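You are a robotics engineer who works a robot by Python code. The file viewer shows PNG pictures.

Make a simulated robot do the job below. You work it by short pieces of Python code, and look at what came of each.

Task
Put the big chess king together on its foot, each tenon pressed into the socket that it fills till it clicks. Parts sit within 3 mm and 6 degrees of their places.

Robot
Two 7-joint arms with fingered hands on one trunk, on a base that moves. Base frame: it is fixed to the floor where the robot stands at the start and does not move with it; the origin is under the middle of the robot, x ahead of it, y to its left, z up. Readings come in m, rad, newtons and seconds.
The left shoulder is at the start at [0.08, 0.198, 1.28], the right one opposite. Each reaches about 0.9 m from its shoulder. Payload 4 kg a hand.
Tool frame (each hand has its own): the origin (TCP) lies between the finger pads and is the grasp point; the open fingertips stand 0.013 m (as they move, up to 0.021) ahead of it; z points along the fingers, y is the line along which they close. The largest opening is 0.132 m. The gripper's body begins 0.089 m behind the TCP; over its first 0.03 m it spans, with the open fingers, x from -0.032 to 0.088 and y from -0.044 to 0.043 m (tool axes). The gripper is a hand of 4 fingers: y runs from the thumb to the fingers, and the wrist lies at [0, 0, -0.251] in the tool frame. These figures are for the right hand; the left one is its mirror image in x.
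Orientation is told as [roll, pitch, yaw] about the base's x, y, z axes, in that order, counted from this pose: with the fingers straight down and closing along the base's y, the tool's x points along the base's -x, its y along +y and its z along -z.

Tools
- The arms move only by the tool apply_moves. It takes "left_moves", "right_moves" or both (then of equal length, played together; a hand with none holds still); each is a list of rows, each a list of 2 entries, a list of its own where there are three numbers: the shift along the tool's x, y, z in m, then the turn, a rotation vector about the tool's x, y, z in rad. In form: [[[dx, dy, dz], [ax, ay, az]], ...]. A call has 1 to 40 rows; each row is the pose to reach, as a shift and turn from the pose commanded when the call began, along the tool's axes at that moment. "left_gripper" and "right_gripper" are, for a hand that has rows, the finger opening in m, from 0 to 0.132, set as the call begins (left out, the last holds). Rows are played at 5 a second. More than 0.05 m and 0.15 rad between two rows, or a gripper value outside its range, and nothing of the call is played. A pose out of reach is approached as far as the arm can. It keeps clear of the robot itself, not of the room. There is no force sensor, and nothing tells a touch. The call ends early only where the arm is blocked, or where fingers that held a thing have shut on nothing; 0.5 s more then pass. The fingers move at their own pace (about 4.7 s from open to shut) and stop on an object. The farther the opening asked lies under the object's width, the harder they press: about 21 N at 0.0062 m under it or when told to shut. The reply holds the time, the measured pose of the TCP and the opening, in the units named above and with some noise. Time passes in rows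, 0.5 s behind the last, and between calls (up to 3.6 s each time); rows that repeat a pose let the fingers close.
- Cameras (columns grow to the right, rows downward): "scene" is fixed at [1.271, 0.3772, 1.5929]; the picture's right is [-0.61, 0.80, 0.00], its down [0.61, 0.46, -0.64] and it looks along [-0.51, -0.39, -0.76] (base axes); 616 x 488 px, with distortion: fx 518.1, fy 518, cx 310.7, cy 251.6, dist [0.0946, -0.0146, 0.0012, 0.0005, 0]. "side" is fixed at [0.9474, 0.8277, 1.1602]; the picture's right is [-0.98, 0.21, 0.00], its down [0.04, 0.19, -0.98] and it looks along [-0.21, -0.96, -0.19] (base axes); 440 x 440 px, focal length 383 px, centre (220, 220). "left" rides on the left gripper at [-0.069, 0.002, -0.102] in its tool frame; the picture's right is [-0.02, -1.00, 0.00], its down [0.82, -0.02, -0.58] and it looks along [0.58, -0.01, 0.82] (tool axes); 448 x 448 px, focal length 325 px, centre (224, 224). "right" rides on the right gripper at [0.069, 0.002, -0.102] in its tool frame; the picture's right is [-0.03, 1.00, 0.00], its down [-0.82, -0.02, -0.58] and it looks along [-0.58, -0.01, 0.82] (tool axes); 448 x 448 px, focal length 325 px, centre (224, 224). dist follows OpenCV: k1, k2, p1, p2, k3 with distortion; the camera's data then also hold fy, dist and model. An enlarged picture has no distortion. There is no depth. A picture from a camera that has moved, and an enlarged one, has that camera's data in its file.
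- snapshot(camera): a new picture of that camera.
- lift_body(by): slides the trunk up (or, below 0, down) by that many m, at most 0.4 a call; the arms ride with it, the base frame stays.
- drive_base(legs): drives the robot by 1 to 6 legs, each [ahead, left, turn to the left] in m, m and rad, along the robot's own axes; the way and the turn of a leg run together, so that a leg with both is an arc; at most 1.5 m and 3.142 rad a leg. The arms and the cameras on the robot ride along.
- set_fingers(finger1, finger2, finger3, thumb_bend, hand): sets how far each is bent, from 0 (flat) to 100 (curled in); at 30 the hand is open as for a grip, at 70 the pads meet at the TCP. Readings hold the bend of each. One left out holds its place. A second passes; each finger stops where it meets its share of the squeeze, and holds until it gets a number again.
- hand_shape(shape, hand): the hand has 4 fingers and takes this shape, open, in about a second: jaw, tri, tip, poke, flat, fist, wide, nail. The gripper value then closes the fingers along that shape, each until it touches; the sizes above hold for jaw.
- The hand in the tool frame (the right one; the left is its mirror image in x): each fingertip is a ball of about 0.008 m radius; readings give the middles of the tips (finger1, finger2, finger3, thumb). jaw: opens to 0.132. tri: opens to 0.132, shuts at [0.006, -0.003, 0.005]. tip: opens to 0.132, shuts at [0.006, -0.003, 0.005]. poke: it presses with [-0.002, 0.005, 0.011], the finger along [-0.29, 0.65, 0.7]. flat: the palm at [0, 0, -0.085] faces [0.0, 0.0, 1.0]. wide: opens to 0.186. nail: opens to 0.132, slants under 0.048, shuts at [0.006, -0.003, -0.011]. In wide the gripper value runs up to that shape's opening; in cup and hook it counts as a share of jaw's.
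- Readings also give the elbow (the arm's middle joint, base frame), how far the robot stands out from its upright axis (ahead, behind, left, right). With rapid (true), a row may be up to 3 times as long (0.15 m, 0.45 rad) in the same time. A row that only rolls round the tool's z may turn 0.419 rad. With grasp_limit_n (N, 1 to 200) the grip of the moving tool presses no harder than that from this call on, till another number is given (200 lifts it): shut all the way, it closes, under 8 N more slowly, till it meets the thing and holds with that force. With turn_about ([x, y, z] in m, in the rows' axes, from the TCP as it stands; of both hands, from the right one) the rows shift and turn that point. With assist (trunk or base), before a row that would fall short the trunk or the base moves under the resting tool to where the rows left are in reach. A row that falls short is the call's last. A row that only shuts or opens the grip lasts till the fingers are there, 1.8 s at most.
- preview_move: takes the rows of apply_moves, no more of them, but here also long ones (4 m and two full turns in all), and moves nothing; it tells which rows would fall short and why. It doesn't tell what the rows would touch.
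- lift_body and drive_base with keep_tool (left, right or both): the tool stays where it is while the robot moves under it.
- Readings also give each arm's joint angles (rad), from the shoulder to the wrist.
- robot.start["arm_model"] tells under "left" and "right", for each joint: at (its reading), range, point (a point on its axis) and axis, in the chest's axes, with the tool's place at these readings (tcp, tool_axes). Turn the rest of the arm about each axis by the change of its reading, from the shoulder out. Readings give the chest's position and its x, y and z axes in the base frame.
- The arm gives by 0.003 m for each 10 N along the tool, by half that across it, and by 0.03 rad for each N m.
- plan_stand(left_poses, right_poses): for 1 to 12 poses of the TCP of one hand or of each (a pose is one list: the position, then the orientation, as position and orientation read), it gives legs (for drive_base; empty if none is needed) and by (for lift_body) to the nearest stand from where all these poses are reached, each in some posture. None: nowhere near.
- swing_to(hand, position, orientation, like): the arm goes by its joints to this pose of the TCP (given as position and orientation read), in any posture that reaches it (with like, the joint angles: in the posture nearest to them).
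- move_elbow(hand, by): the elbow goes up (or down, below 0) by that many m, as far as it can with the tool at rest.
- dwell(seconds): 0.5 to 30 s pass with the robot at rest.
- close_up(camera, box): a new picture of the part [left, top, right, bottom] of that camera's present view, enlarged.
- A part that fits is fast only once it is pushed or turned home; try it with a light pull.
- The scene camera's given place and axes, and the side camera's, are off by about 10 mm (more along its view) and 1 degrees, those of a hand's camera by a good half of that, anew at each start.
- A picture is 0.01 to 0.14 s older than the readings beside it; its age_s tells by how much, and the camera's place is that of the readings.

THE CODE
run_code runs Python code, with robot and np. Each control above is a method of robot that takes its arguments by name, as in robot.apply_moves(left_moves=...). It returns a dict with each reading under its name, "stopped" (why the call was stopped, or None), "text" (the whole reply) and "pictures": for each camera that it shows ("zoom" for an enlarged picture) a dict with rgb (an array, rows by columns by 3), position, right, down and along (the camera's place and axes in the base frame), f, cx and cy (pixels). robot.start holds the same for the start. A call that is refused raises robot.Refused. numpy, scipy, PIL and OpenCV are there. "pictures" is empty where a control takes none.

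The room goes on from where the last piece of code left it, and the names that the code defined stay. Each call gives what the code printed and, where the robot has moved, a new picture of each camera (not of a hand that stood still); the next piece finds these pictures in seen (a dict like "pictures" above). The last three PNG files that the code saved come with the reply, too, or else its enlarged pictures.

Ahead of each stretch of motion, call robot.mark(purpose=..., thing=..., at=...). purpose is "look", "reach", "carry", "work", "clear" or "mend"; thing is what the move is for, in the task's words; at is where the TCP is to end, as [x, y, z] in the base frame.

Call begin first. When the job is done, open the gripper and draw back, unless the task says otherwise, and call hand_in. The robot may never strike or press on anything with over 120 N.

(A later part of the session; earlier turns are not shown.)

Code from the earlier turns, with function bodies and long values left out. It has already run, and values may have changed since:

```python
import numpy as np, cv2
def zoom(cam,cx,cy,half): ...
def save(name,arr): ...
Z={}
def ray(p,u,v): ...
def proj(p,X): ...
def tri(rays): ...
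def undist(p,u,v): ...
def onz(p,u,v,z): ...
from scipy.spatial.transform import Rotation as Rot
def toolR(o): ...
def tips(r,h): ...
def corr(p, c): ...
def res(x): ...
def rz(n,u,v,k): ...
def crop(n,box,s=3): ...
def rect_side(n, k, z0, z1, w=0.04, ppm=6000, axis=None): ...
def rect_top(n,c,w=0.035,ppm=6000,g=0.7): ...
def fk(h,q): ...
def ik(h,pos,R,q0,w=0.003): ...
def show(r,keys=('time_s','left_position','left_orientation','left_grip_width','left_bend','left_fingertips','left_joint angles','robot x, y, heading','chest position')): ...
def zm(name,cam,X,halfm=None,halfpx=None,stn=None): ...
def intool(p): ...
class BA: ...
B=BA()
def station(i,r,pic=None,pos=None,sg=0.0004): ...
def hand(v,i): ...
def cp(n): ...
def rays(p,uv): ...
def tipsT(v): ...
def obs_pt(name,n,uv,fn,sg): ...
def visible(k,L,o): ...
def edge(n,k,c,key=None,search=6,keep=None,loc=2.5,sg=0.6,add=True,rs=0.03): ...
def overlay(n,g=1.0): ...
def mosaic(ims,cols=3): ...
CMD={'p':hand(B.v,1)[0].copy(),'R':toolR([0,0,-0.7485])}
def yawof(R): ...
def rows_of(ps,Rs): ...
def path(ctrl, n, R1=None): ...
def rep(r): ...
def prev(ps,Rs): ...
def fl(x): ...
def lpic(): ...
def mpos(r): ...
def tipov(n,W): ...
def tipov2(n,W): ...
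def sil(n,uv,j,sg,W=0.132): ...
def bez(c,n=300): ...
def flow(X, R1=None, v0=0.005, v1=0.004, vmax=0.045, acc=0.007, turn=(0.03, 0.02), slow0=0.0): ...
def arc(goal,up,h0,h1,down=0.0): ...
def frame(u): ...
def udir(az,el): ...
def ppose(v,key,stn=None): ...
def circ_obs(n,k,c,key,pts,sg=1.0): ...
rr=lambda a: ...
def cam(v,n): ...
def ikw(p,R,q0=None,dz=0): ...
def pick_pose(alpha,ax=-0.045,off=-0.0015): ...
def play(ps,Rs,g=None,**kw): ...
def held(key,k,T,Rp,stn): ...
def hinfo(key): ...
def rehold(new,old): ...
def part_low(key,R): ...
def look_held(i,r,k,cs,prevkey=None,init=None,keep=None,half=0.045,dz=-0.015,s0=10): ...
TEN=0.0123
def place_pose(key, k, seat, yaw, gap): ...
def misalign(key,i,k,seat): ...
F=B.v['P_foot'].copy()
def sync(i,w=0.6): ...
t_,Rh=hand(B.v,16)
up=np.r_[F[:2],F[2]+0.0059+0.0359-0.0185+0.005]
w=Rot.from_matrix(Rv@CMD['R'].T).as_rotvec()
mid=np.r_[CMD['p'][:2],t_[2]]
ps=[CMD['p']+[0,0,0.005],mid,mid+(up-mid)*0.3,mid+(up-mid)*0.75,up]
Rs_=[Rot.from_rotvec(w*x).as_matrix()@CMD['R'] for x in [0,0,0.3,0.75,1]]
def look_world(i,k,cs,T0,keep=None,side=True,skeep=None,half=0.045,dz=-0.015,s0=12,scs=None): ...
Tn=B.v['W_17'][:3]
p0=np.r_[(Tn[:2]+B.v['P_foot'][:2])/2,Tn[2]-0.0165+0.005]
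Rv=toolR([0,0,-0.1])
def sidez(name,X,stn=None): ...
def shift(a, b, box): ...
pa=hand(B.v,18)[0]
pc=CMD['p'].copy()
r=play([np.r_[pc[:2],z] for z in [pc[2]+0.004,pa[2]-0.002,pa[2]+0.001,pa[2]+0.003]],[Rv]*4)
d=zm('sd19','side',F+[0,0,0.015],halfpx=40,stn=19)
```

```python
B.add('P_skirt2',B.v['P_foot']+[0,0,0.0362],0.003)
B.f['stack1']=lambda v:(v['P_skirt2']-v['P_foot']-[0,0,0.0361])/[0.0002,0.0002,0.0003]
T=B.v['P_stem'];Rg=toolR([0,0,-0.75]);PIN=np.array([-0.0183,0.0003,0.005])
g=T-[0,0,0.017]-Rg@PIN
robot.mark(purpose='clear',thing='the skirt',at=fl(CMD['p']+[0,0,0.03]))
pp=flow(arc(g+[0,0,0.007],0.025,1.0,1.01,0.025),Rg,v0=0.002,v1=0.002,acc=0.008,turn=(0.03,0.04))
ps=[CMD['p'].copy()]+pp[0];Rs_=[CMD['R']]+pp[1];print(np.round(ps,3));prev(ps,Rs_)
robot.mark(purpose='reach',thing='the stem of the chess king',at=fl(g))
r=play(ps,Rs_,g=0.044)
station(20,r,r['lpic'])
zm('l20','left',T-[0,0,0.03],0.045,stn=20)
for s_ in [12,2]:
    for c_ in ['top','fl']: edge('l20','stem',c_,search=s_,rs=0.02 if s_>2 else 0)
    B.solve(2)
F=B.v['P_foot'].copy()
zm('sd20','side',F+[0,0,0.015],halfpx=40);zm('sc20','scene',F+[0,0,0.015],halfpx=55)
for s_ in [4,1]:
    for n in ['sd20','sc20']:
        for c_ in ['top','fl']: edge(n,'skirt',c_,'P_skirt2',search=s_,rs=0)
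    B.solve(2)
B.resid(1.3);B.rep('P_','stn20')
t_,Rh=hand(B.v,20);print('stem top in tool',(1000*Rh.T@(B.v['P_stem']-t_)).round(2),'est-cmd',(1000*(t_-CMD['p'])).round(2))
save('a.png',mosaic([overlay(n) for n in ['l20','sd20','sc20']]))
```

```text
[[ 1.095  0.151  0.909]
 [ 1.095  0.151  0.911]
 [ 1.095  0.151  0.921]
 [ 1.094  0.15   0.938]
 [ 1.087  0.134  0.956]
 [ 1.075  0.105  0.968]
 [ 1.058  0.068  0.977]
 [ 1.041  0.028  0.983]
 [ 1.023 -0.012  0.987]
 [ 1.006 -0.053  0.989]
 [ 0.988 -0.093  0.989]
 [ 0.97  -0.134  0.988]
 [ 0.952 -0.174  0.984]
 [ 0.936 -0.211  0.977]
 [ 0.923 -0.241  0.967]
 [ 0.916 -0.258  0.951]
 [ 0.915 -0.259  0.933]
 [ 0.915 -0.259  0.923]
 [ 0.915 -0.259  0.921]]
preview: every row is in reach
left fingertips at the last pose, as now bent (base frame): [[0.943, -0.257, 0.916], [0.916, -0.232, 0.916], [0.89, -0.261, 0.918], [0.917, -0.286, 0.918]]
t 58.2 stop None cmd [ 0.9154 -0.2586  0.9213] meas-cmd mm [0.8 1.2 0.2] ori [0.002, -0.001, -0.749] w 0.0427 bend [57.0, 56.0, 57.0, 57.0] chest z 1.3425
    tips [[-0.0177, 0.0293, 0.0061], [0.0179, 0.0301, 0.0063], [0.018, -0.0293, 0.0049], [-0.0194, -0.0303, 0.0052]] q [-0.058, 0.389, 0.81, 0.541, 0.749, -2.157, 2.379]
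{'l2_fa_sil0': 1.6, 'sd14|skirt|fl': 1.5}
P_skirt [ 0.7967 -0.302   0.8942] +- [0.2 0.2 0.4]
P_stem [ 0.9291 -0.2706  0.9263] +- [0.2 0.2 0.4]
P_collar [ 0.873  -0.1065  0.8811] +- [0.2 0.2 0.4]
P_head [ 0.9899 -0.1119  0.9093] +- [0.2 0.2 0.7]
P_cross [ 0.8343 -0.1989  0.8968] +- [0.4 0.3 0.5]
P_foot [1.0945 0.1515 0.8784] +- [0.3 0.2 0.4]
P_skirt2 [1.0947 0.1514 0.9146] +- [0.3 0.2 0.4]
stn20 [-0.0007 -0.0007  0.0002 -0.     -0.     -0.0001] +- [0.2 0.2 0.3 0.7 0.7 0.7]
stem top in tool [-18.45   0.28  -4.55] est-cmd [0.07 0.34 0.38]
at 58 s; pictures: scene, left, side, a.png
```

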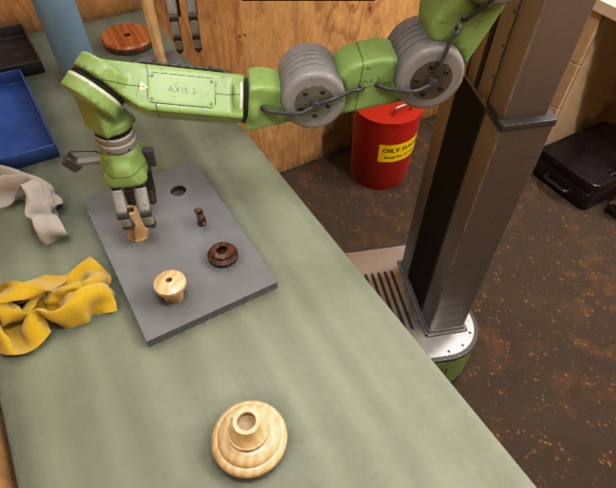

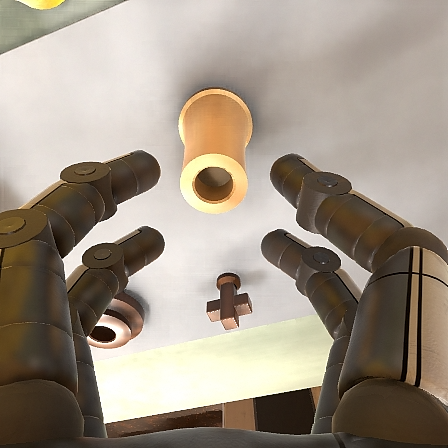

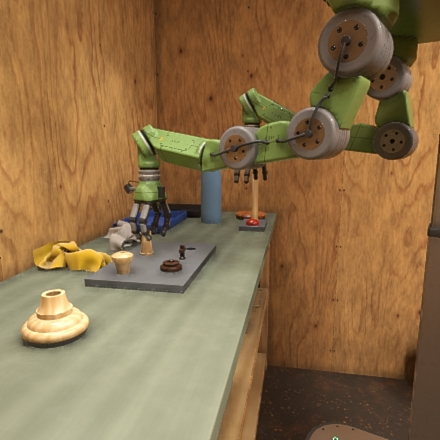

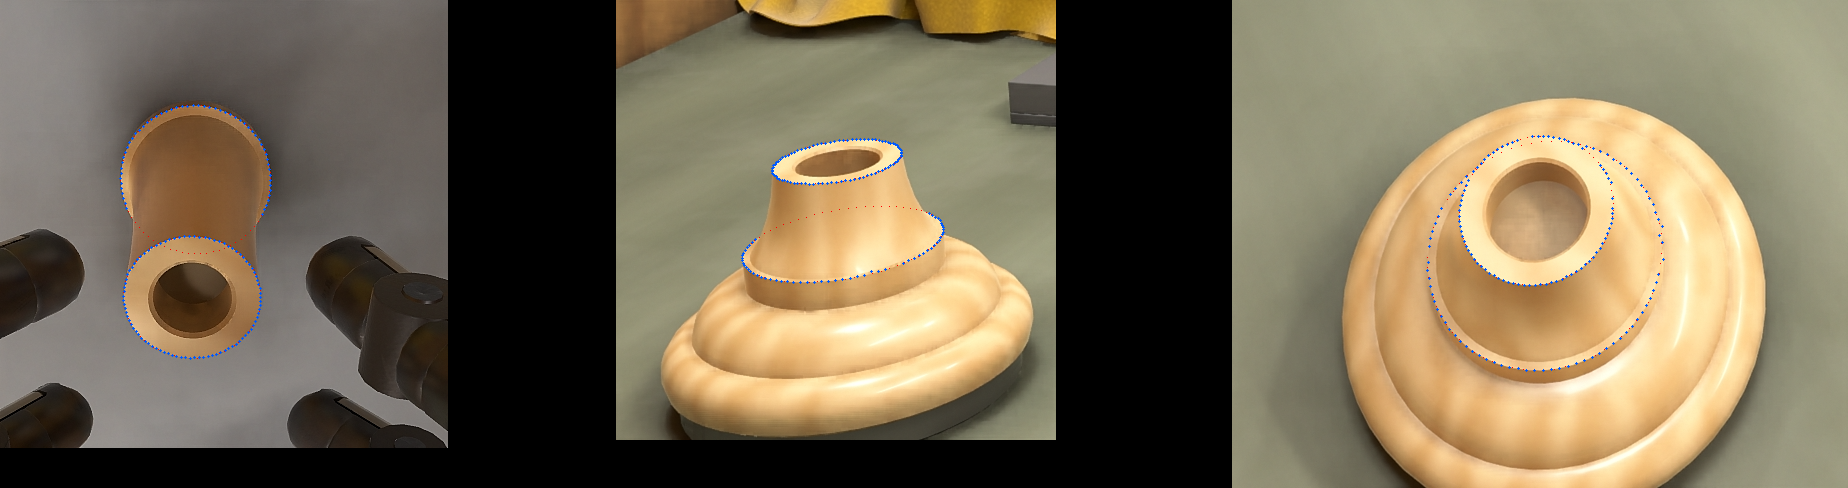

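```python
zm('l20_cross','left',B.v['P_cross']-[0,0,0.018],halfpx=40,stn=20)
p0=CMD['p'].copy()
r=play([p0-[0,0,d] for d in [0.004,0.008,0.008,0.008,0.008]],[CMD['R']]*5,g=0.016,grasp_limit_n=8)
look_held(21,r,'stem',['top','fl'],init=(B.v['P_stem'],np.eye(3)),dz=-0.03,keep={'fl':lambda u,v:v<190})
r=play(*path([CMD['p']+[0,0,0.005]],2))
look_held(22,r,'stem',['top','fl'],'H_21',dz=-0.03,keep={'fl':lambda u,v:v<190})
d=sidez('sd22',B.v['P_stem']-[0,0,0.03],22)
save('a.png',mosaic([overlay('l21'),overlay('l22'),d['rgb'],Z['l20_cross']['rgb']],4))
```

```text
t 59.6 stop None cmd [ 0.9154 -0.2586  0.9133] meas-cmd mm [ 0.8 -0.2 -0.2] ori [0.002, -0.001, -0.749] w 0.0196 bend [64.0, 72.0, 71.0, 63.0] chest z 1.3425
    tips [[-0.0181, 0.0189, 0.0053], [0.0181, 0.007, 0.0006], [0.0177, -0.0069, 0.0014], [-0.0193, -0.0181, 0.0048]] q [-0.058, 0.396, 0.785, 0.541, 0.733, -2.129, 2.361]
H_21 top in tool mm [-17.61   0.17 -12.53] axis in tool [-0.0035  0.0022 -1.    ] sd [0.3 0.1 0.5 2.6 2.6]
t 60.4 stop None cmd [ 0.9154 -0.2586  0.9183] meas-cmd mm [-0.3  0.4  0.8] ori [0.002, -0.001, -0.749] w 0.0196 bend [64.0, 72.0, 71.0, 63.0] chest z 1.3425
    tips [[-0.0181, 0.0189, 0.0053], [0.0184, 0.0064, 0.0009], [0.0177, -0.0069, 0.0014], [-0.0193, -0.0181, 0.0048]] q [-0.058, 0.391, 0.803, 0.541, 0.742, -2.145, 2.372]
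H_22 top in tool mm [-17.63   0.13 -12.39] axis in tool [-0.0021  0.0011 -1.    ] sd [0.3 0.1 0.5 2.6 2.6]
at 60 s; pictures: scene, left, side, a.png
```

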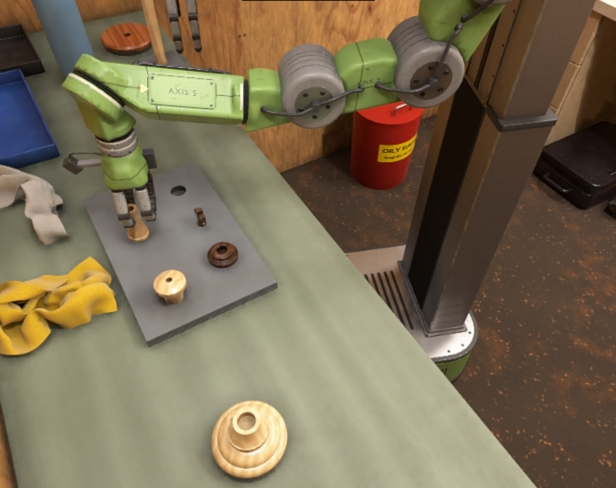

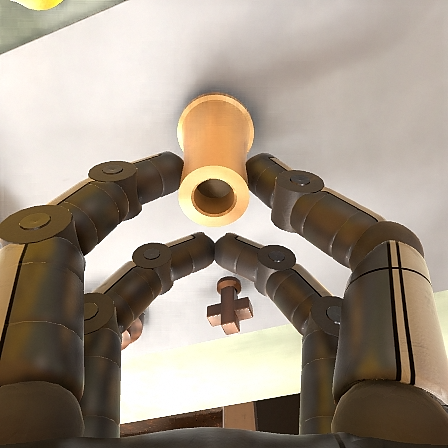

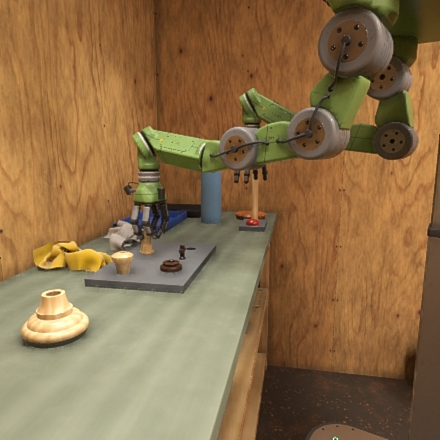

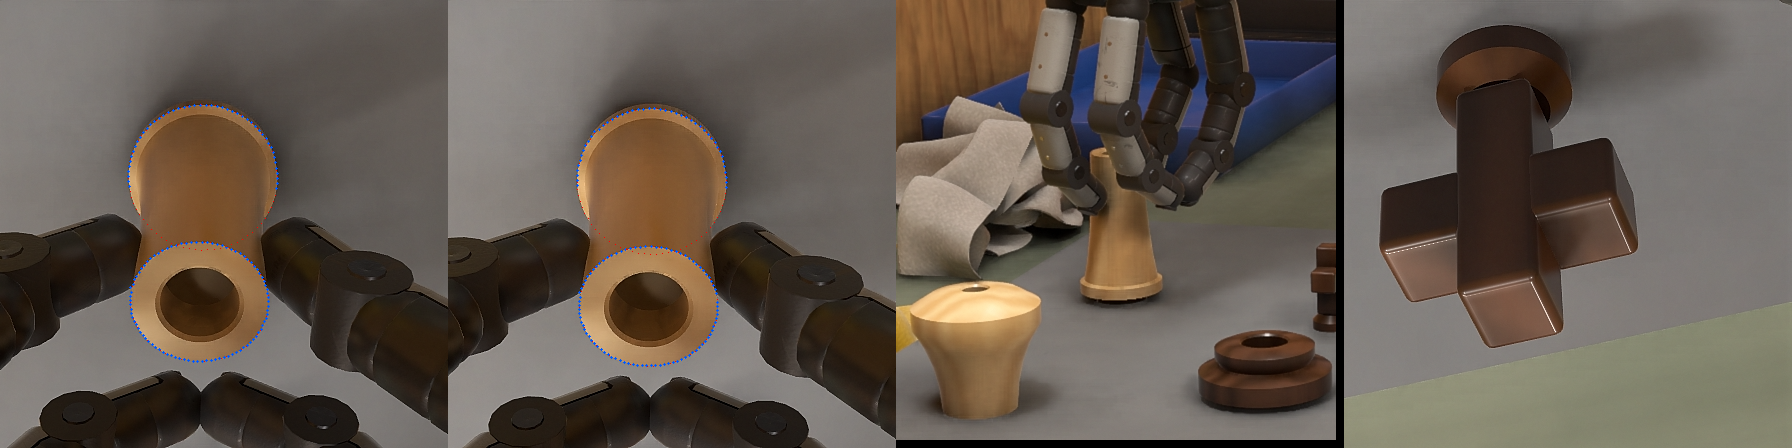

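```python
S2=B.v['P_skirt2'].copy();goal,R=place_pose('H_22','stem',S2,-0.1,TEN+0.007)
pp=flow(arc(goal,0.025,1.05,1.045,0.004),R,vmax=0.04,acc=0.006,v1=0.002,slow0=0.016,turn=(0.03,0.03));print(np.round(pp[0],3));prev(*pp)
robot.mark(purpose='carry',thing="the stem, to the skirt's socket",at=fl(place_pose('H_22','stem',S2,-0.1,0)[0]))
r=play(*pp)
look_held(23,r,'stem',['top','fl'],'H_22',dz=-0.03,keep={'fl':lambda u,v:v<190},s0=14)
a=zm('l23f','left',S2-[0,0,0.01],0.05,stn=23);d=zm('sd23','side',S2+[0,0,0.03],halfpx=40,stn=23);c=zm('sc23','scene',S2+[0,0,0.01],halfpx=55,stn=23)
misalign('H_23',23,'stem',S2)
save('a.png',mosaic([overlay('l23'),a['rgb'],d['rgb'],c['rgb']],2))
```

```text
[[ 0.915 -0.259  0.923]
 [ 0.915 -0.259  0.931]
 [ 0.915 -0.259  0.945]
 [ 0.917 -0.253  0.963]
 [ 0.924 -0.237  0.981]
 [ 0.934 -0.212  0.996]
 [ 0.947 -0.179  1.008]
 [ 0.961 -0.143  1.017]
 [ 0.975 -0.107  1.023]
 [ 0.989 -0.071  1.027]
 [ 1.003 -0.035  1.029]
 [ 1.018  0.002  1.029]
 [ 1.032  0.038  1.028]
 [ 1.046  0.073  1.025]
 [ 1.057  0.102  1.02 ]
 [ 1.066  0.125  1.015]
 [ 1.073  0.142  1.008]
 [ 1.077  0.151  0.999]
 [ 1.077  0.153  0.992]
 [ 1.077  0.153  0.99 ]]
preview: every row is in reach
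left fingertips at the last pose, as now bent (base frame): [[1.097, 0.17, 0.984], [1.059, 0.161, 0.988], [1.058, 0.148, 0.988], [1.094, 0.132, 0.984]]
t 65.4 stop None cmd [1.0772 0.1531 0.9896] meas-cmd mm [ 0.   1.2 -0.1] ori [0.0, 0.002, -0.098] w 0.0192 bend [64.0, 72.0, 71.0, 63.0] chest z 1.347
    tips [[-0.0181, 0.0189, 0.0053], [0.0184, 0.0064, 0.0009], [0.0177, -0.0069, 0.0014], [-0.0193, -0.0181, 0.0048]] q [0.787, 0.367, 1.049, 0.412, 0.845, -2.304, 2.279]
H_23 top in tool mm [-17.86   0.13 -12.81] axis in tool [ 1.360e-02  2.000e-04 -9.999e-01] sd [0.3 0.1 0.5 2.6 2.7]
tenon end - seat mm [1.3  1.1  7.23] shoulder gap mm 19.53 axis [-0.0119  0.0016  0.9999]
at 65 s; pictures: scene, left, side, a.png
```

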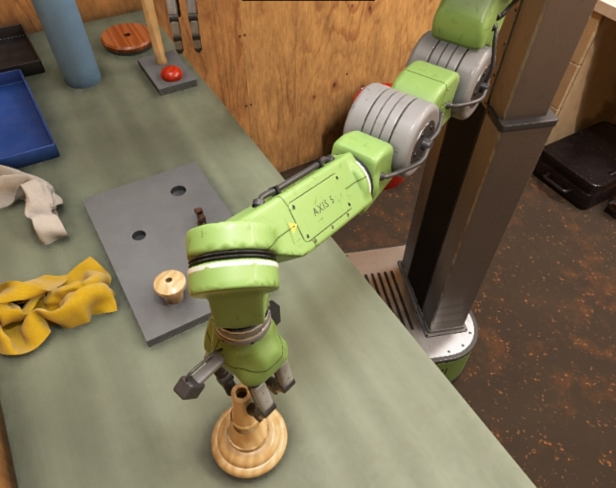

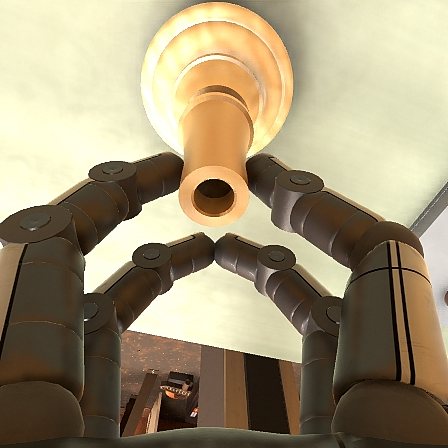

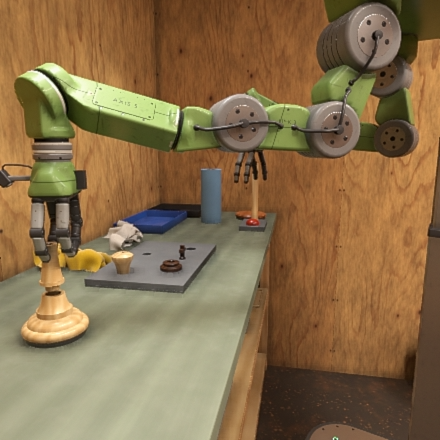

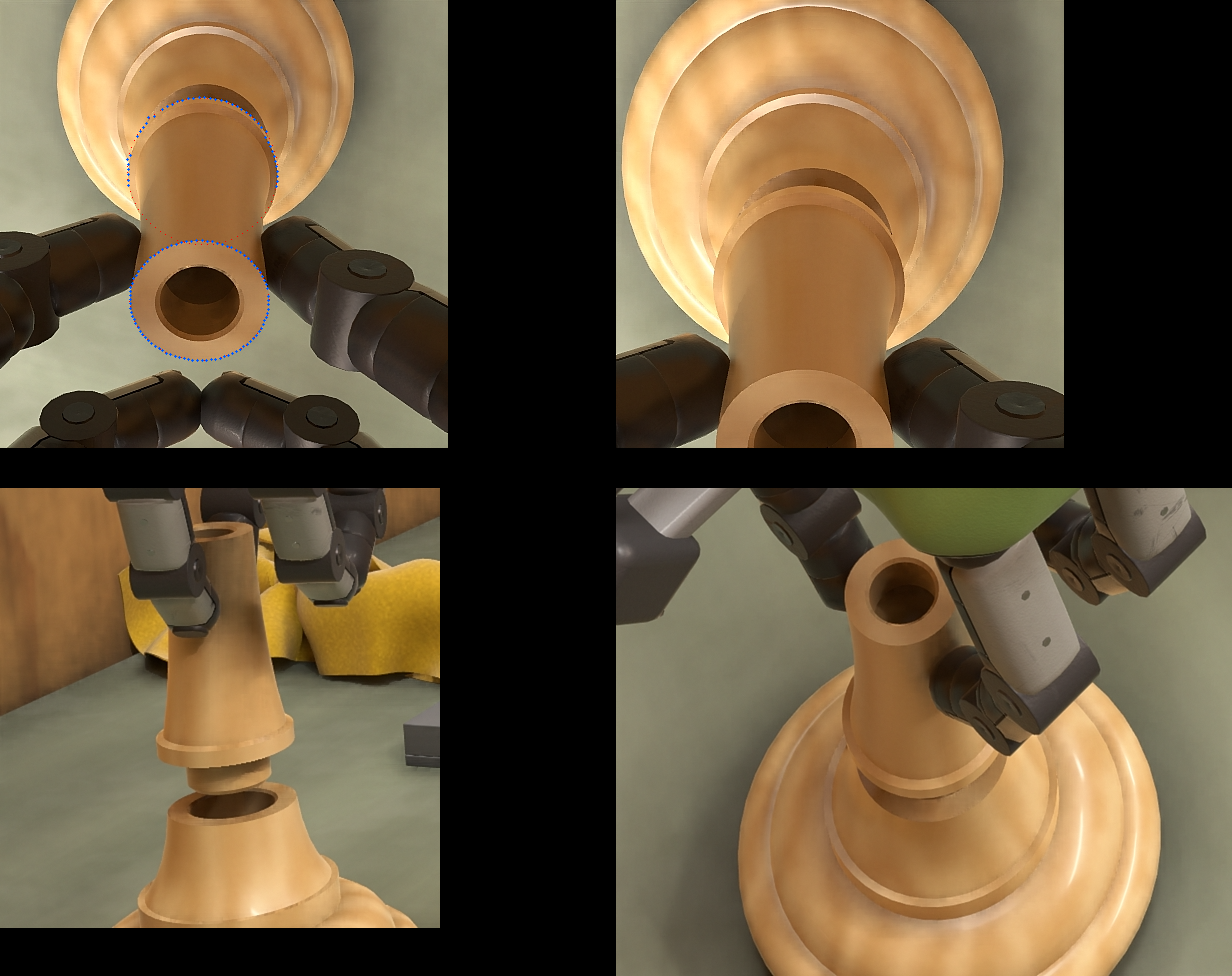

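```python
B.f.pop('l23|stem|fl');B.v['H_23']=B.v['H_22'].copy()
circ_obs('l23f','stem','fl','H_23',[(192,193),(98,283),(289,283)]);circ_obs('l23f','stem','bot','H_23',[(192,185)])
edge('l23f','foot','cr',search=6,rs=0,keep=lambda u,v:v<230);B.solve(2)
for s_ in [3,1]:
    edge('l23f','stem','fl','H_23',search=1,rs=0,keep=lambda u,v:v<300)
    edge('l23f','skirt','fl','P_skirt2',search=1,rs=0,keep=lambda u,v:v<220,loc=2)
    edge('sc23','stem','top','H_23',search=s_,rs=0,keep=lambda u,v:(u<320)&(v>60))
    edge('sc23','stem','fl','H_23',search=s_,rs=0,keep=lambda u,v:(u<355)&(v>200))
    edge('sd23','stem','fl','H_23',search=s_,rs=0);edge('sd23','stem','bot','H_23',search=s_,rs=0)
    B.solve(2)
B.resid(1.3);B.rep('stn23');hinfo('H_23');S2=B.v['P_skirt2'].copy();misalign('H_23',23,'stem',S2);print('est-cmd',(1000*(hand(B.v,23)[0]-CMD['p'])).round(2))
save('a.png',mosaic([overlay(n) for n in ['l23f','sd23','sc23']]))
```

```text
{'l2_fa_sil0': 1.7, 'sd14|skirt|fl': 1.5}
stn23 [ 0.0002 -0.0004 -0.     -0.      0.0003 -0.    ] +- [0.2 0.2 0.3 0.6 0.7 0.7]
H_23 top in tool mm [-17.77   0.13 -12.56] axis in tool [-2.1e-03  3.0e-04 -1.0e+00] sd [0.2 0.1 0.4 1.7 1.8]
tenon end - seat mm [0.09 0.65 6.87] shoulder gap mm 19.17 axis [4.1e-03 2.0e-04 1.0e+00]
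est-cmd [ 0.22  0.75 -0.15]
at 65 s; pictures: a.png
```

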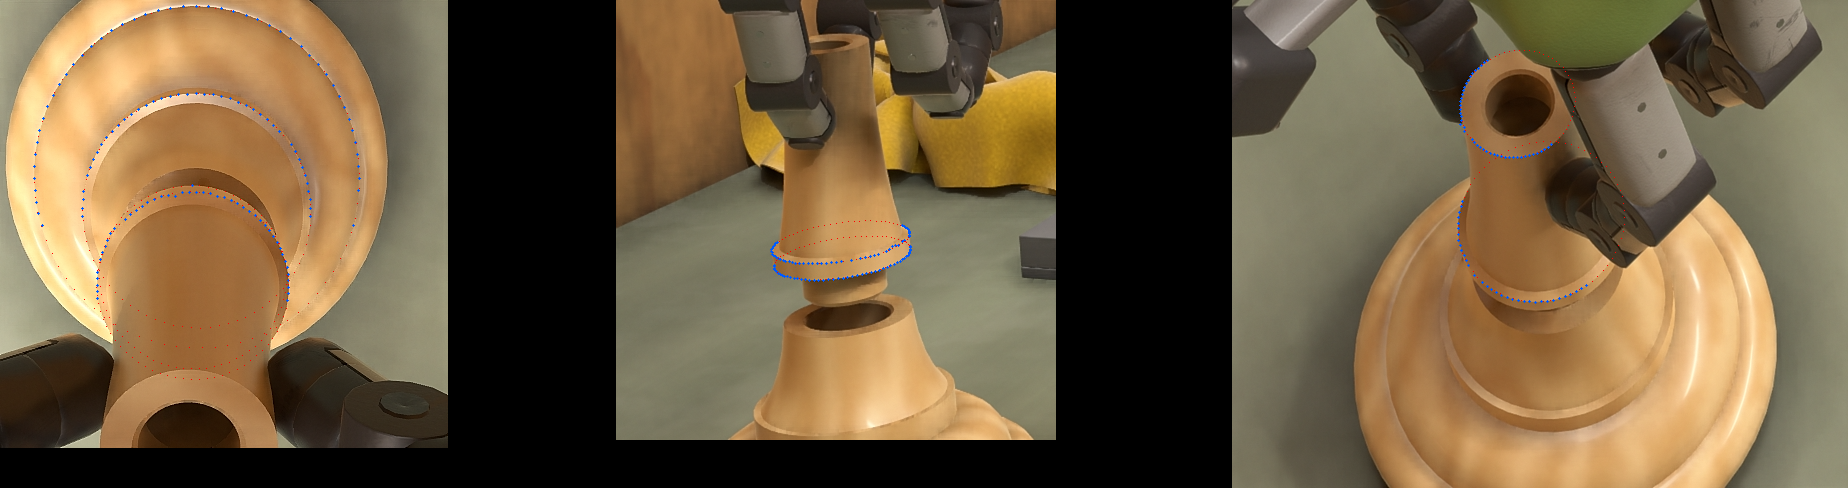

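```python
sync(23,0.6)
p_,R=place_pose('H_23','stem',S2,-0.1,0)
r=play([p_+[0,0,g] for g in [0.0165,0.0135,0.0105,0.007,0.004,0.002]],[R]*6)
zm('sd24','side',S2+[0,0,0.03],halfpx=40)
print('stem',shift('sd23','sd23',[225,30,256,60]))
e=mpos(r)-CMD['p'];assert e[2]<0.002
look_held(24,r,'stem',['top'],'H_23',dz=-0.03,s0=10);e=misalign('H_24',24,'stem',S2);assert e[2]<-0.007
robot.mark(purpose='work',thing="the stem's tenon, pressed into the skirt's socket",at=fl(p_))
r=play([p_+[0,0,g] for g in [0.002,0.001,-0.001,-0.003,-0.005,-0.006]],[R]*6,g=0.012,grasp_limit_n=16)
look_held(25,r,'stem',['top'],'H_24',dz=-0.03,s0=24);misalign('H_25',25,'stem',S2)
zm('sd25','side',S2+[0,0,0.03],halfpx=40)
print('stem',shift('sd24','sd25',[160,262,300,322]))
save('a.png',mosaic([Z['sd24']['rgb'],Z['sd25']['rgb'],overlay('l25')]))
save('b.png',mosaic([crop(n,[140,250,330,370],3.5) for n in ['sd24','sd25']]))
```

```text
t 66.9 stop None cmd [1.077  0.1532 0.9722] meas-cmd mm [-0.8 -0.4  0.5] ori [0.0, 0.002, -0.098] w 0.0192 bend [64.0, 72.0, 71.0, 63.0] chest z 1.3445
    tips [[-0.0181, 0.0189, 0.0053], [0.0184, 0.0064, 0.0009], [0.0177, -0.0069, 0.0014], [-0.0193, -0.0181, 0.0048]] q [0.785, 0.356, 1.005, 0.45, 0.829, -2.279, 2.264]
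stem (np.float64(0.0), np.float64(0.0), 1.0)
H_24 top in tool mm [-17.7    0.15 -12.64] axis in tool [ 0.011   0.0021 -0.9999] sd [ 0.4  0.1  0.7 15.2 15.1]
tenon end - seat mm [-0.08 -0.67 -9.76] shoulder gap mm 2.54 axis [-0.0091  0.0037  1.    ]
t 68.4 stop None cmd [1.077  0.1532 0.9642] meas-cmd mm [ 0.  -0.7  5.4] ori [0.004, -0.012, -0.099] w 0.0176 bend [64.0, 72.0, 72.0, 64.0] chest z 1.3442
    tips [[-0.0181, 0.0189, 0.0053], [0.0174, 0.0046, 0.0009], [0.018, -0.0061, 0.0008], [-0.0181, -0.0184, 0.005]] q [0.785, 0.349, 0.995, 0.466, 0.813, -2.255, 2.246]
H_25 top in tool mm [-17.63   0.47 -13.13] axis in tool [-0.007   0.0037 -1.    ] sd [ 0.4  0.1  0.7 15.6 15.6]
tenon end - seat mm [  0.2   -0.71 -12.21] shoulder gap mm 0.09 axis [-0.0052  0.0028  1.    ]
stem (np.float64(-0.75), np.float64(5.75), 0.937)
at 68 s; pictures: scene, left, side, a.png, b.png
```

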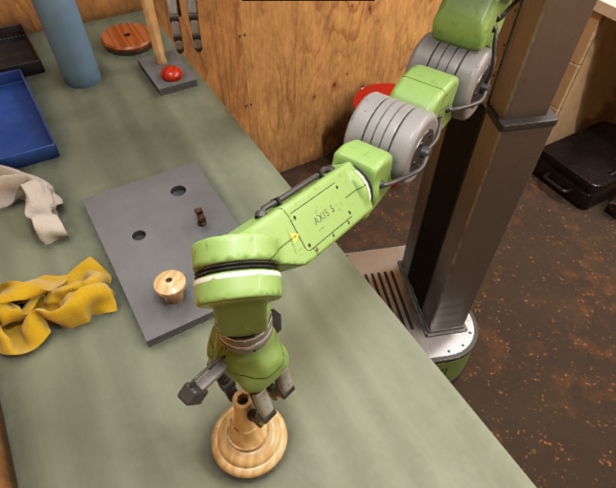

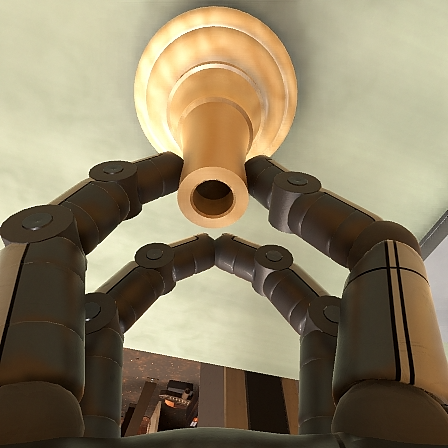

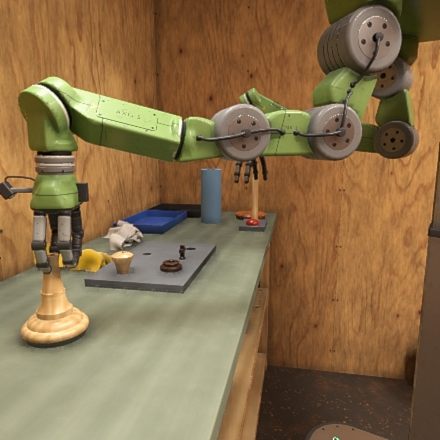

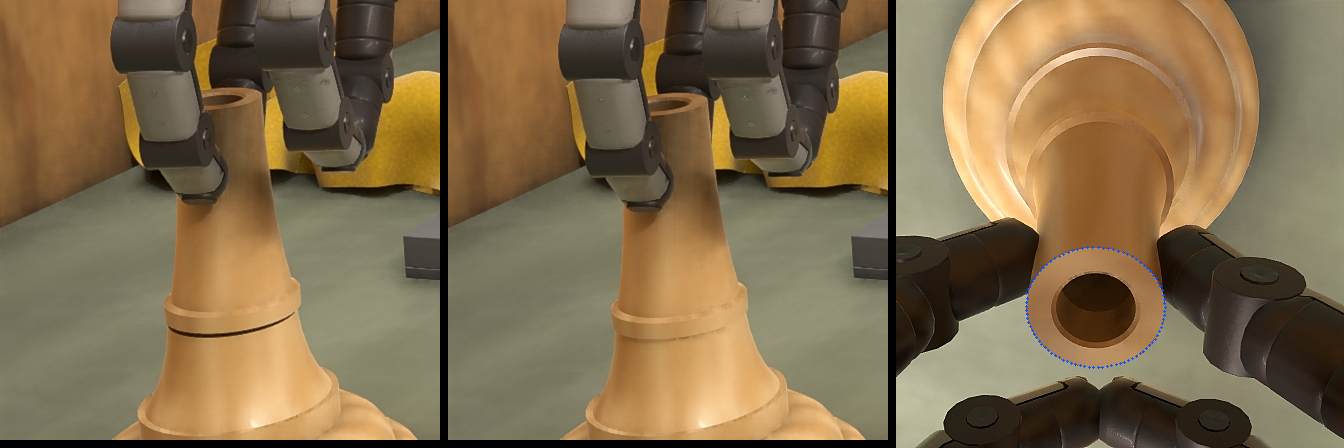

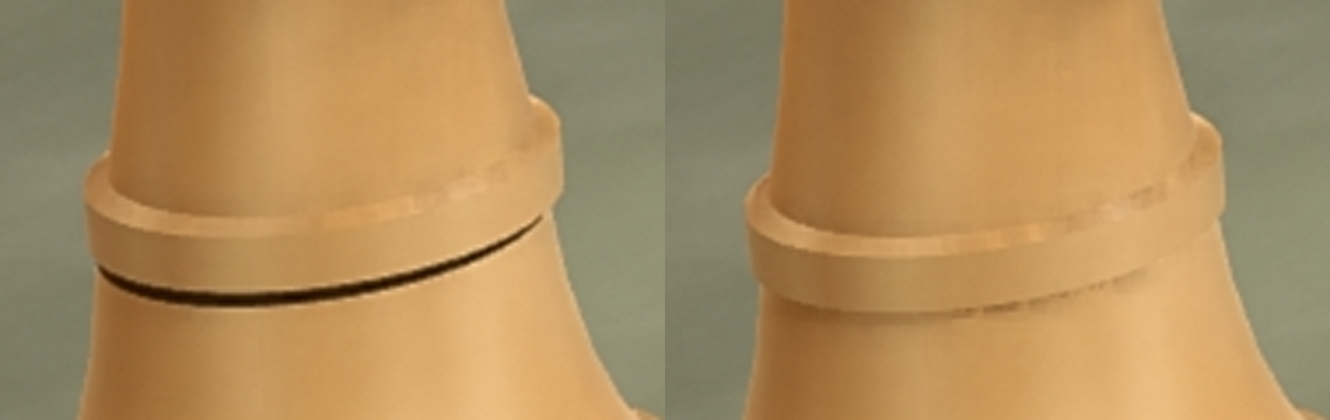

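```python
robot.mark(purpose='work',thing='the stem, a light pull to check that it holds',at=fl(p_+[0,0,0.002]))
r=play([p_+[0,0,g] for g in [-0.003,0.0,0.002]],[R]*3)
look_held(26,r,'stem',['top'],'H_25',dz=-0.03,s0=16);misalign('H_26',26,'stem',S2)
zm('sd26','side',S2+[0,0,0.03],halfpx=40)
print('stem',shift('sd25','sd26',[160,262,300,322]),'skirt',shift('sd25','sd26',[140,360,345,425]),'hand',shift('sd25','sd26',[265,15,335,110]))
save('b.png',mosaic([crop(n,[110,250,400,440],2.5) for n in ['sd25','sd26']]))
```

```text
t 69.1 stop None cmd [1.077  0.1532 0.9722] meas-cmd mm [ 0.8 -0.5 -1.8] ori [0.0, -0.003, -0.1] w 0.0172 bend [64.0, 72.0, 72.0, 64.0] chest z 1.3441
    tips [[-0.0179, 0.0176, 0.0052], [0.0174, 0.0046, 0.0009], [0.018, -0.0061, 0.0008], [-0.0181, -0.0184, 0.005]] q [0.787, 0.354, 1.005, 0.452, 0.822, -2.269, 2.255]
H_26 top in tool mm [-17.3    0.24 -12.31] axis in tool [-0.0011  0.0026 -1.    ] sd [ 0.4  0.1  0.7 15.7 15.5]
tenon end - seat mm [  0.55  -0.61 -12.38] shoulder gap mm -0.08 axis [-0.0021  0.003   1.    ]
stem (np.float64(0.0), np.float64(0.0), 0.998) skirt (np.float64(0.0), np.float64(0.0), 0.999) hand (np.float64(-2.0), np.float64(-3.5), 0.966)
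at 69 s; pictures: scene, side, b.png
```

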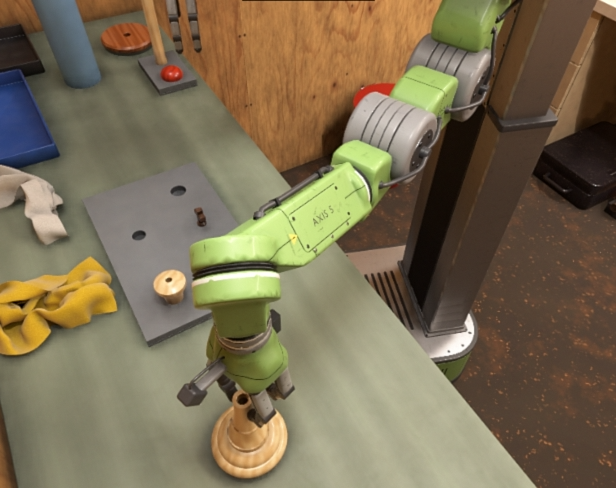

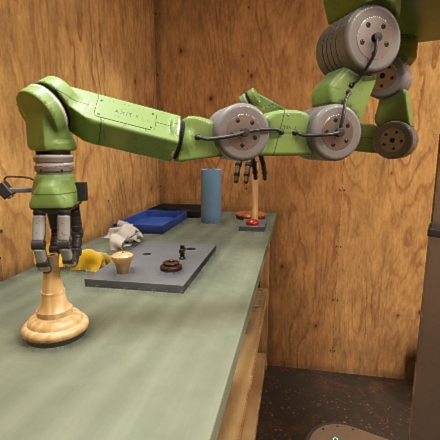

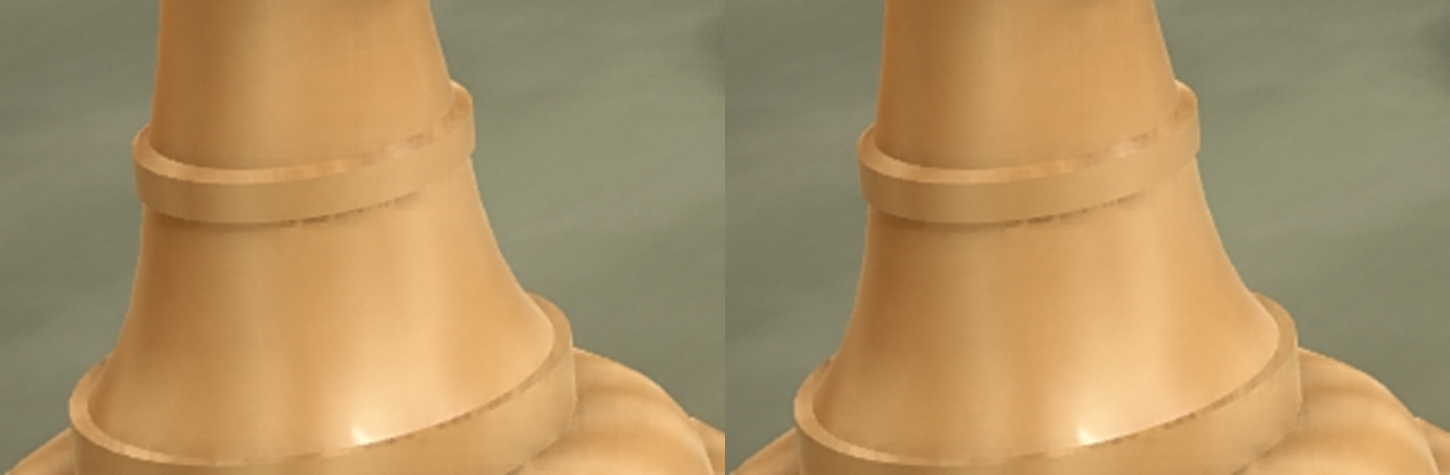

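```python
B.add('P_stem2',B.v['P_skirt2']+[0,0,0.0684],0.003)
B.f['stack2']=lambda v:(v['P_stem2']-v['P_skirt2']-[0,0,0.0684])/[0.0004,0.0004,0.0004]
T=B.v['P_collar'];Rg=toolR([0,0,-0.62])
g=T-[0,0,0.0032]-Rg@PIN
robot.mark(purpose='clear',thing='the stem',at=fl(p_+[0,0,0.04]))
r=play([p_+[0,0,0.0005]],[CMD['R']],g=0.03)
pp=flow(arc(g+[0,0,0.008],0.03,1.05,0.98,0.01),Rg,v0=0.005,v1=0.002,acc=0.008,turn=(0.04,0.03));print(np.round(pp[0],3));prev(*pp)
robot.mark(purpose='reach',thing='the dark collar of the chess king',at=fl(g))
r=play(*pp,g=0.056)
station(27,r,r['lpic'])
zm('l27','left',T-[0,0,0.008],0.045,stn=27)
for s_ in [12,2]:
    for c_ in ['up','low']: edge('l27','collar',c_,search=s_,rs=0.02 if s_>2 else 0)
    B.solve(2)
S3=B.v['P_stem2'].copy()
zm('sd27','side',S3-[0,0,0.02],halfpx=40);zm('sc27','scene',S3-[0,0,0.03],halfpx=52)
for s_ in [4,1]:
    for n in ['sd27','sc27']:
        for c_ in ['top','fl']: edge(n,'stem',c_,'P_stem2',search=s_,rs=0)
    B.solve(2)
B.resid(1.3);B.rep('P_','stn27')
t_,Rh=hand(B.v,27);print('collar top in tool',(1000*Rh.T@(B.v['P_collar']-t_)).round(2),'est-cmd',(1000*(t_-CMD['p'])).round(2))
save('a.png',mosaic([overlay(n) for n in ['l27','sd27','sc27']]))
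```

```text
t 69.8 stop None cmd [1.077  0.1532 0.9707] meas-cmd mm [ 0.6 -0.1 -0.3] ori [0.001, 0.001, -0.097] w 0.021 bend [62.0, 72.0, 71.0, 63.0] chest z 1.3442
    tips [[-0.0182, 0.0203, 0.0059], [0.0188, 0.0064, 0.0008], [0.0182, -0.008, 0.0012], [-0.0186, -0.0217, 0.0057]] q [0.787, 0.358, 1.002, 0.45, 0.82, -2.267, 2.255]
[[ 1.077  0.153  0.976]
 [ 1.077  0.153  0.989]
 [ 1.075  0.15   1.009]
 [ 1.057  0.13   1.017]
 [ 1.032  0.102  1.016]
 [ 1.003  0.069  1.01 ]
 [ 0.974  0.036  1.001]
 [ 0.945  0.003  0.989]
 [ 0.917 -0.028  0.975]
 [ 0.892 -0.057  0.957]
 [ 0.874 -0.078  0.938]
 [ 0.862 -0.092  0.92 ]
 [ 0.858 -0.096  0.903]
 [ 0.858 -0.096  0.893]
 [ 0.858 -0.096  0.891]]
preview: every row is in reach
left fingertips at the last pose, as now bent (base frame): [[0.886, -0.088, 0.884], [0.851, -0.076, 0.888], [0.835, -0.097, 0.887], [0.858, -0.127, 0.884]]
t 74.0 stop None cmd [ 0.8579 -0.0961  0.8909] meas-cmd mm [-0.1 -1.6 -1.4] ori [0.0, -0.002, -0.621] w 0.0555 bend [53.0, 53.0, 53.0, 53.0] chest z 1.3421
    tips [[-0.0181, 0.0355, 0.0048], [0.0182, 0.0358, 0.0052], [0.0178, -0.0356, 0.0043], [-0.0184, -0.036, 0.0057]] q [0.122, -0.435, 1.356, 0.848, 0.785, -2.211, 2.36]
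{'l2_fa_sil0': 1.6, 'sd14|skirt|fl': 1.5}
P_skirt [ 0.7968 -0.3021  0.8942] +- [0.2 0.2 0.3]
P_stem [ 0.9292 -0.2707  0.9263] +- [0.2 0.2 0.3]
P_collar [ 0.873  -0.1065  0.8811] +- [0.2 0.2 0.4]
P_head [ 0.99   -0.1119  0.9093] +- [0.2 0.2 0.7]
P_cross [ 0.8344 -0.199   0.8968] +- [0.4 0.3 0.5]
P_foot [1.0945 0.1515 0.8784] +- [0.2 0.2 0.3]
P_skirt2 [1.0947 0.1515 0.9146] +- [0.2 0.2 0.3]
P_stem2 [1.0947 0.1515 0.9828] +- [0.2 0.2 0.3]
stn27 [-0.0003  0.0007  0.0003  0.      0.      0.    ] +- [0.2 0.2 0.2 0.7 0.7 0.7]
collar top in tool [-18.22   1.32   8.84] est-cmd [-0.53 -0.95 -1.06]
at 74 s; pictures: scene, left, side, a.png
```

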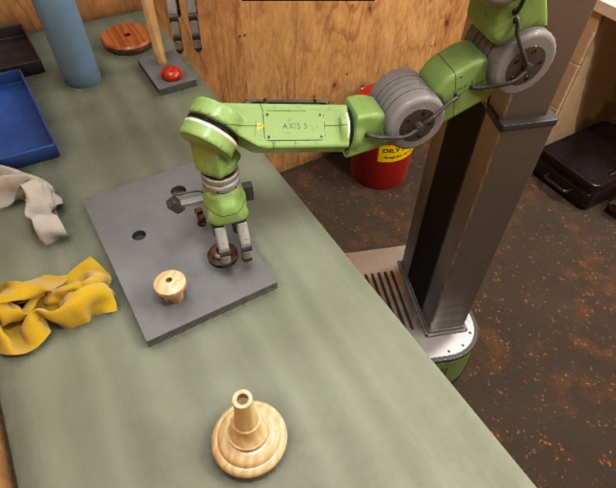

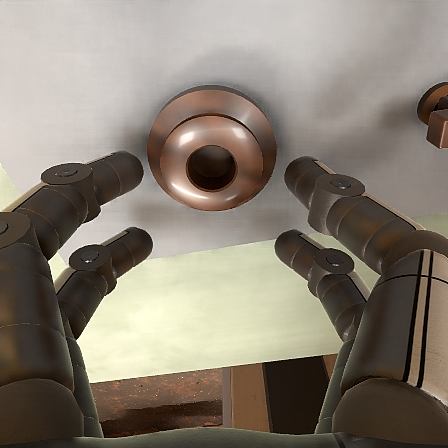

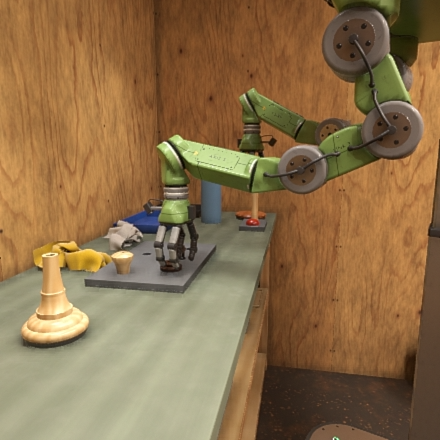

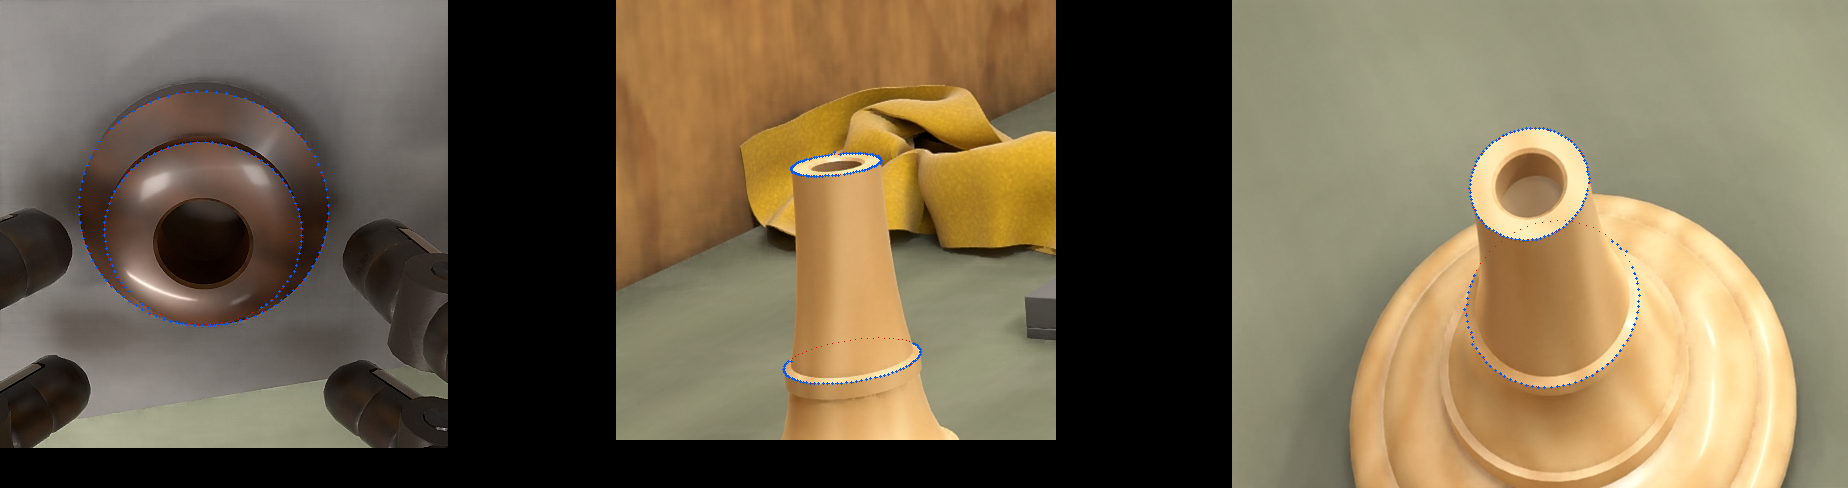

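```python
sync(27,0.6);T=B.v['P_collar'];g=T-[0,0,0.0032]-Rg@PIN
r=play([g+[0,0,0.003]]+[g]*5,[Rg]*6,g=0.032,grasp_limit_n=8)
kc={'up':lambda u,v:(v<200)|(v>275),'low':lambda u,v:v<190}
look_held(28,r,'collar',['up','low','hole'],init=(B.v['P_collar'],np.eye(3)),dz=-0.008,keep=kc)
r=play(*path([CMD['p']+[0,0,0.005]],2))
look_held(29,r,'collar',['up','low','hole'],'H_28',dz=-0.008,keep=kc)
d=sidez('sd29',B.v['P_collar'],29)
save('a.png',mosaic([overlay('l28',0.7),overlay('l29',0.7),d['rgb']],4))
```

```text
t 75.7 stop None cmd [ 0.8579 -0.0962  0.8829] meas-cmd mm [-0.3 -1.  -0. ] ori [0.0, -0.004, -0.621] w 0.0337 bend [57.0, 66.0, 66.0, 59.0] chest z 1.3421
    tips [[-0.0186, 0.0291, 0.0066], [0.0176, 0.0157, 0.0025], [0.018, -0.0157, 0.0019], [-0.0181, -0.0262, 0.0044]] q [0.124, -0.429, 1.335, 0.85, 0.77, -2.185, 2.342]
H_28 top in tool mm [-18.61   0.66   1.09] axis in tool [-0.0094  0.0138 -0.9999] sd [0.2 0.1 0.4 9.2 8.2]
t 76.6 stop None cmd [ 0.8579 -0.0962  0.8879] meas-cmd mm [-0.2 -0.2 -0.9] ori [0.0, -0.002, -0.621] w 0.0315 bend [57.0, 68.0, 67.0, 60.0] chest z 1.3421
    tips [[-0.0186, 0.0291, 0.0066], [0.0183, 0.0141, 0.0024], [0.0179, -0.0138, 0.0017], [-0.018, -0.0257, 0.006]] q [0.126, -0.433, 1.351, 0.848, 0.778, -2.199, 2.351]
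H_29 top in tool mm [-18.41   0.81   1.56] axis in tool [ 0.0097  0.0153 -0.9998] sd [0.2 0.1 0.4 9.  8.1]
at 77 s; pictures: scene, left, side, a.png
```

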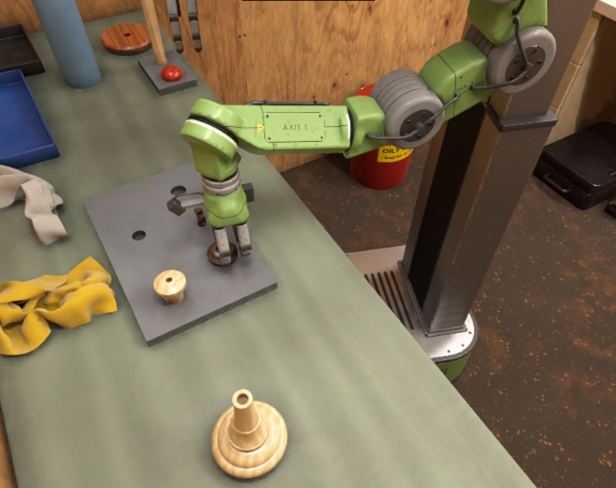

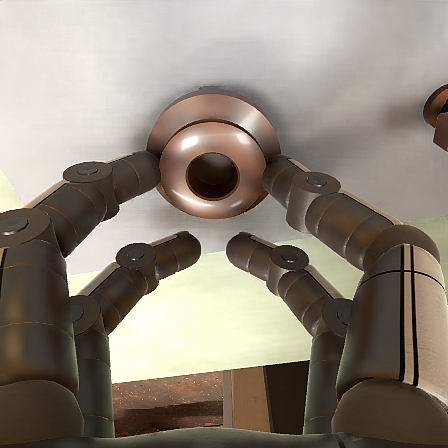

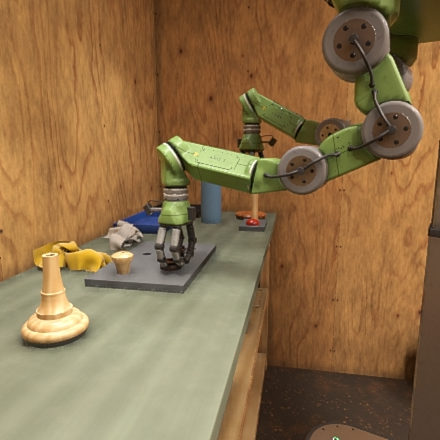

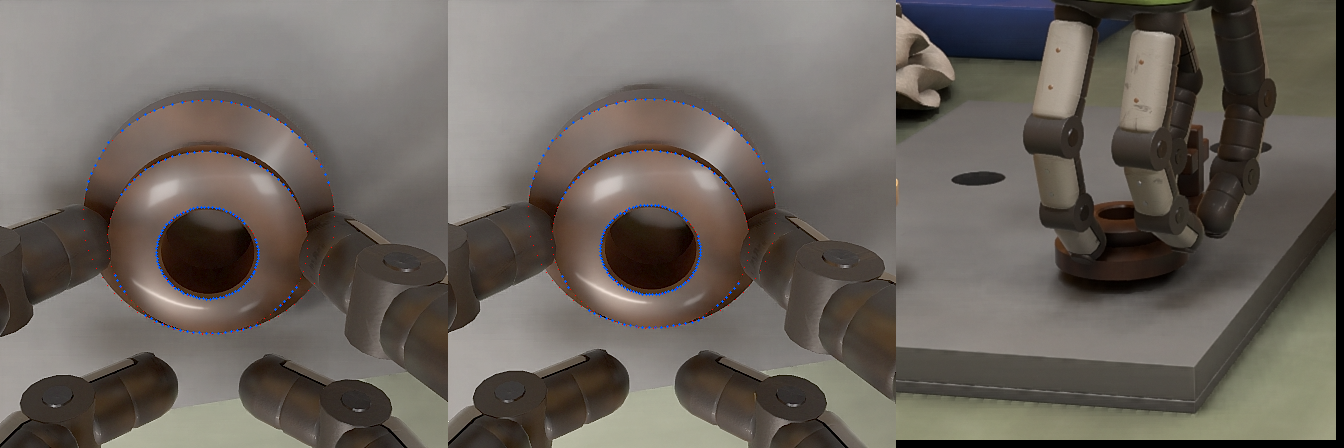

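```python
p0=CMD['p'].copy()
r=play([p0+[0,0,0.001],p0+[0,0,0.002],p0+[0,0,0.003]],[Rg]*3,g=0.022,grasp_limit_n=8)
look_held(30,r,'collar',['up','low','hole'],'H_29',dz=-0.008,keep=kc)
d=sidez('sd30',B.v['P_collar'],30);c=zm('sc30','scene',B.v['P_collar'],halfpx=52,stn=30)
save('a.png',mosaic([overlay('l30',0.7),overlay('sd30',0.7),overlay('sc30',0.7)],4))
```

```text
t 77.6 stop None cmd [ 0.8579 -0.0962  0.8909] meas-cmd mm [0.7 1.2 0.7] ori [-0.002, 0.0, -0.619] w 0.0311 bend [58.0, 69.0, 69.0, 60.0] chest z 1.3421
    tips [[-0.0178, 0.0287, 0.0054], [0.0181, 0.0124, 0.002], [0.0186, -0.0125, 0.0017], [-0.0181, -0.027, 0.005]] q [0.127, -0.435, 1.361, 0.845, 0.785, -2.21, 2.354]
H_30 top in tool mm [-18.32   0.56   1.58] axis in tool [ 0.0109  0.018  -0.9998] sd [0.2 0.1 0.4 8.8 8. ]
at 78 s; pictures: scene, left, side, a.png
```

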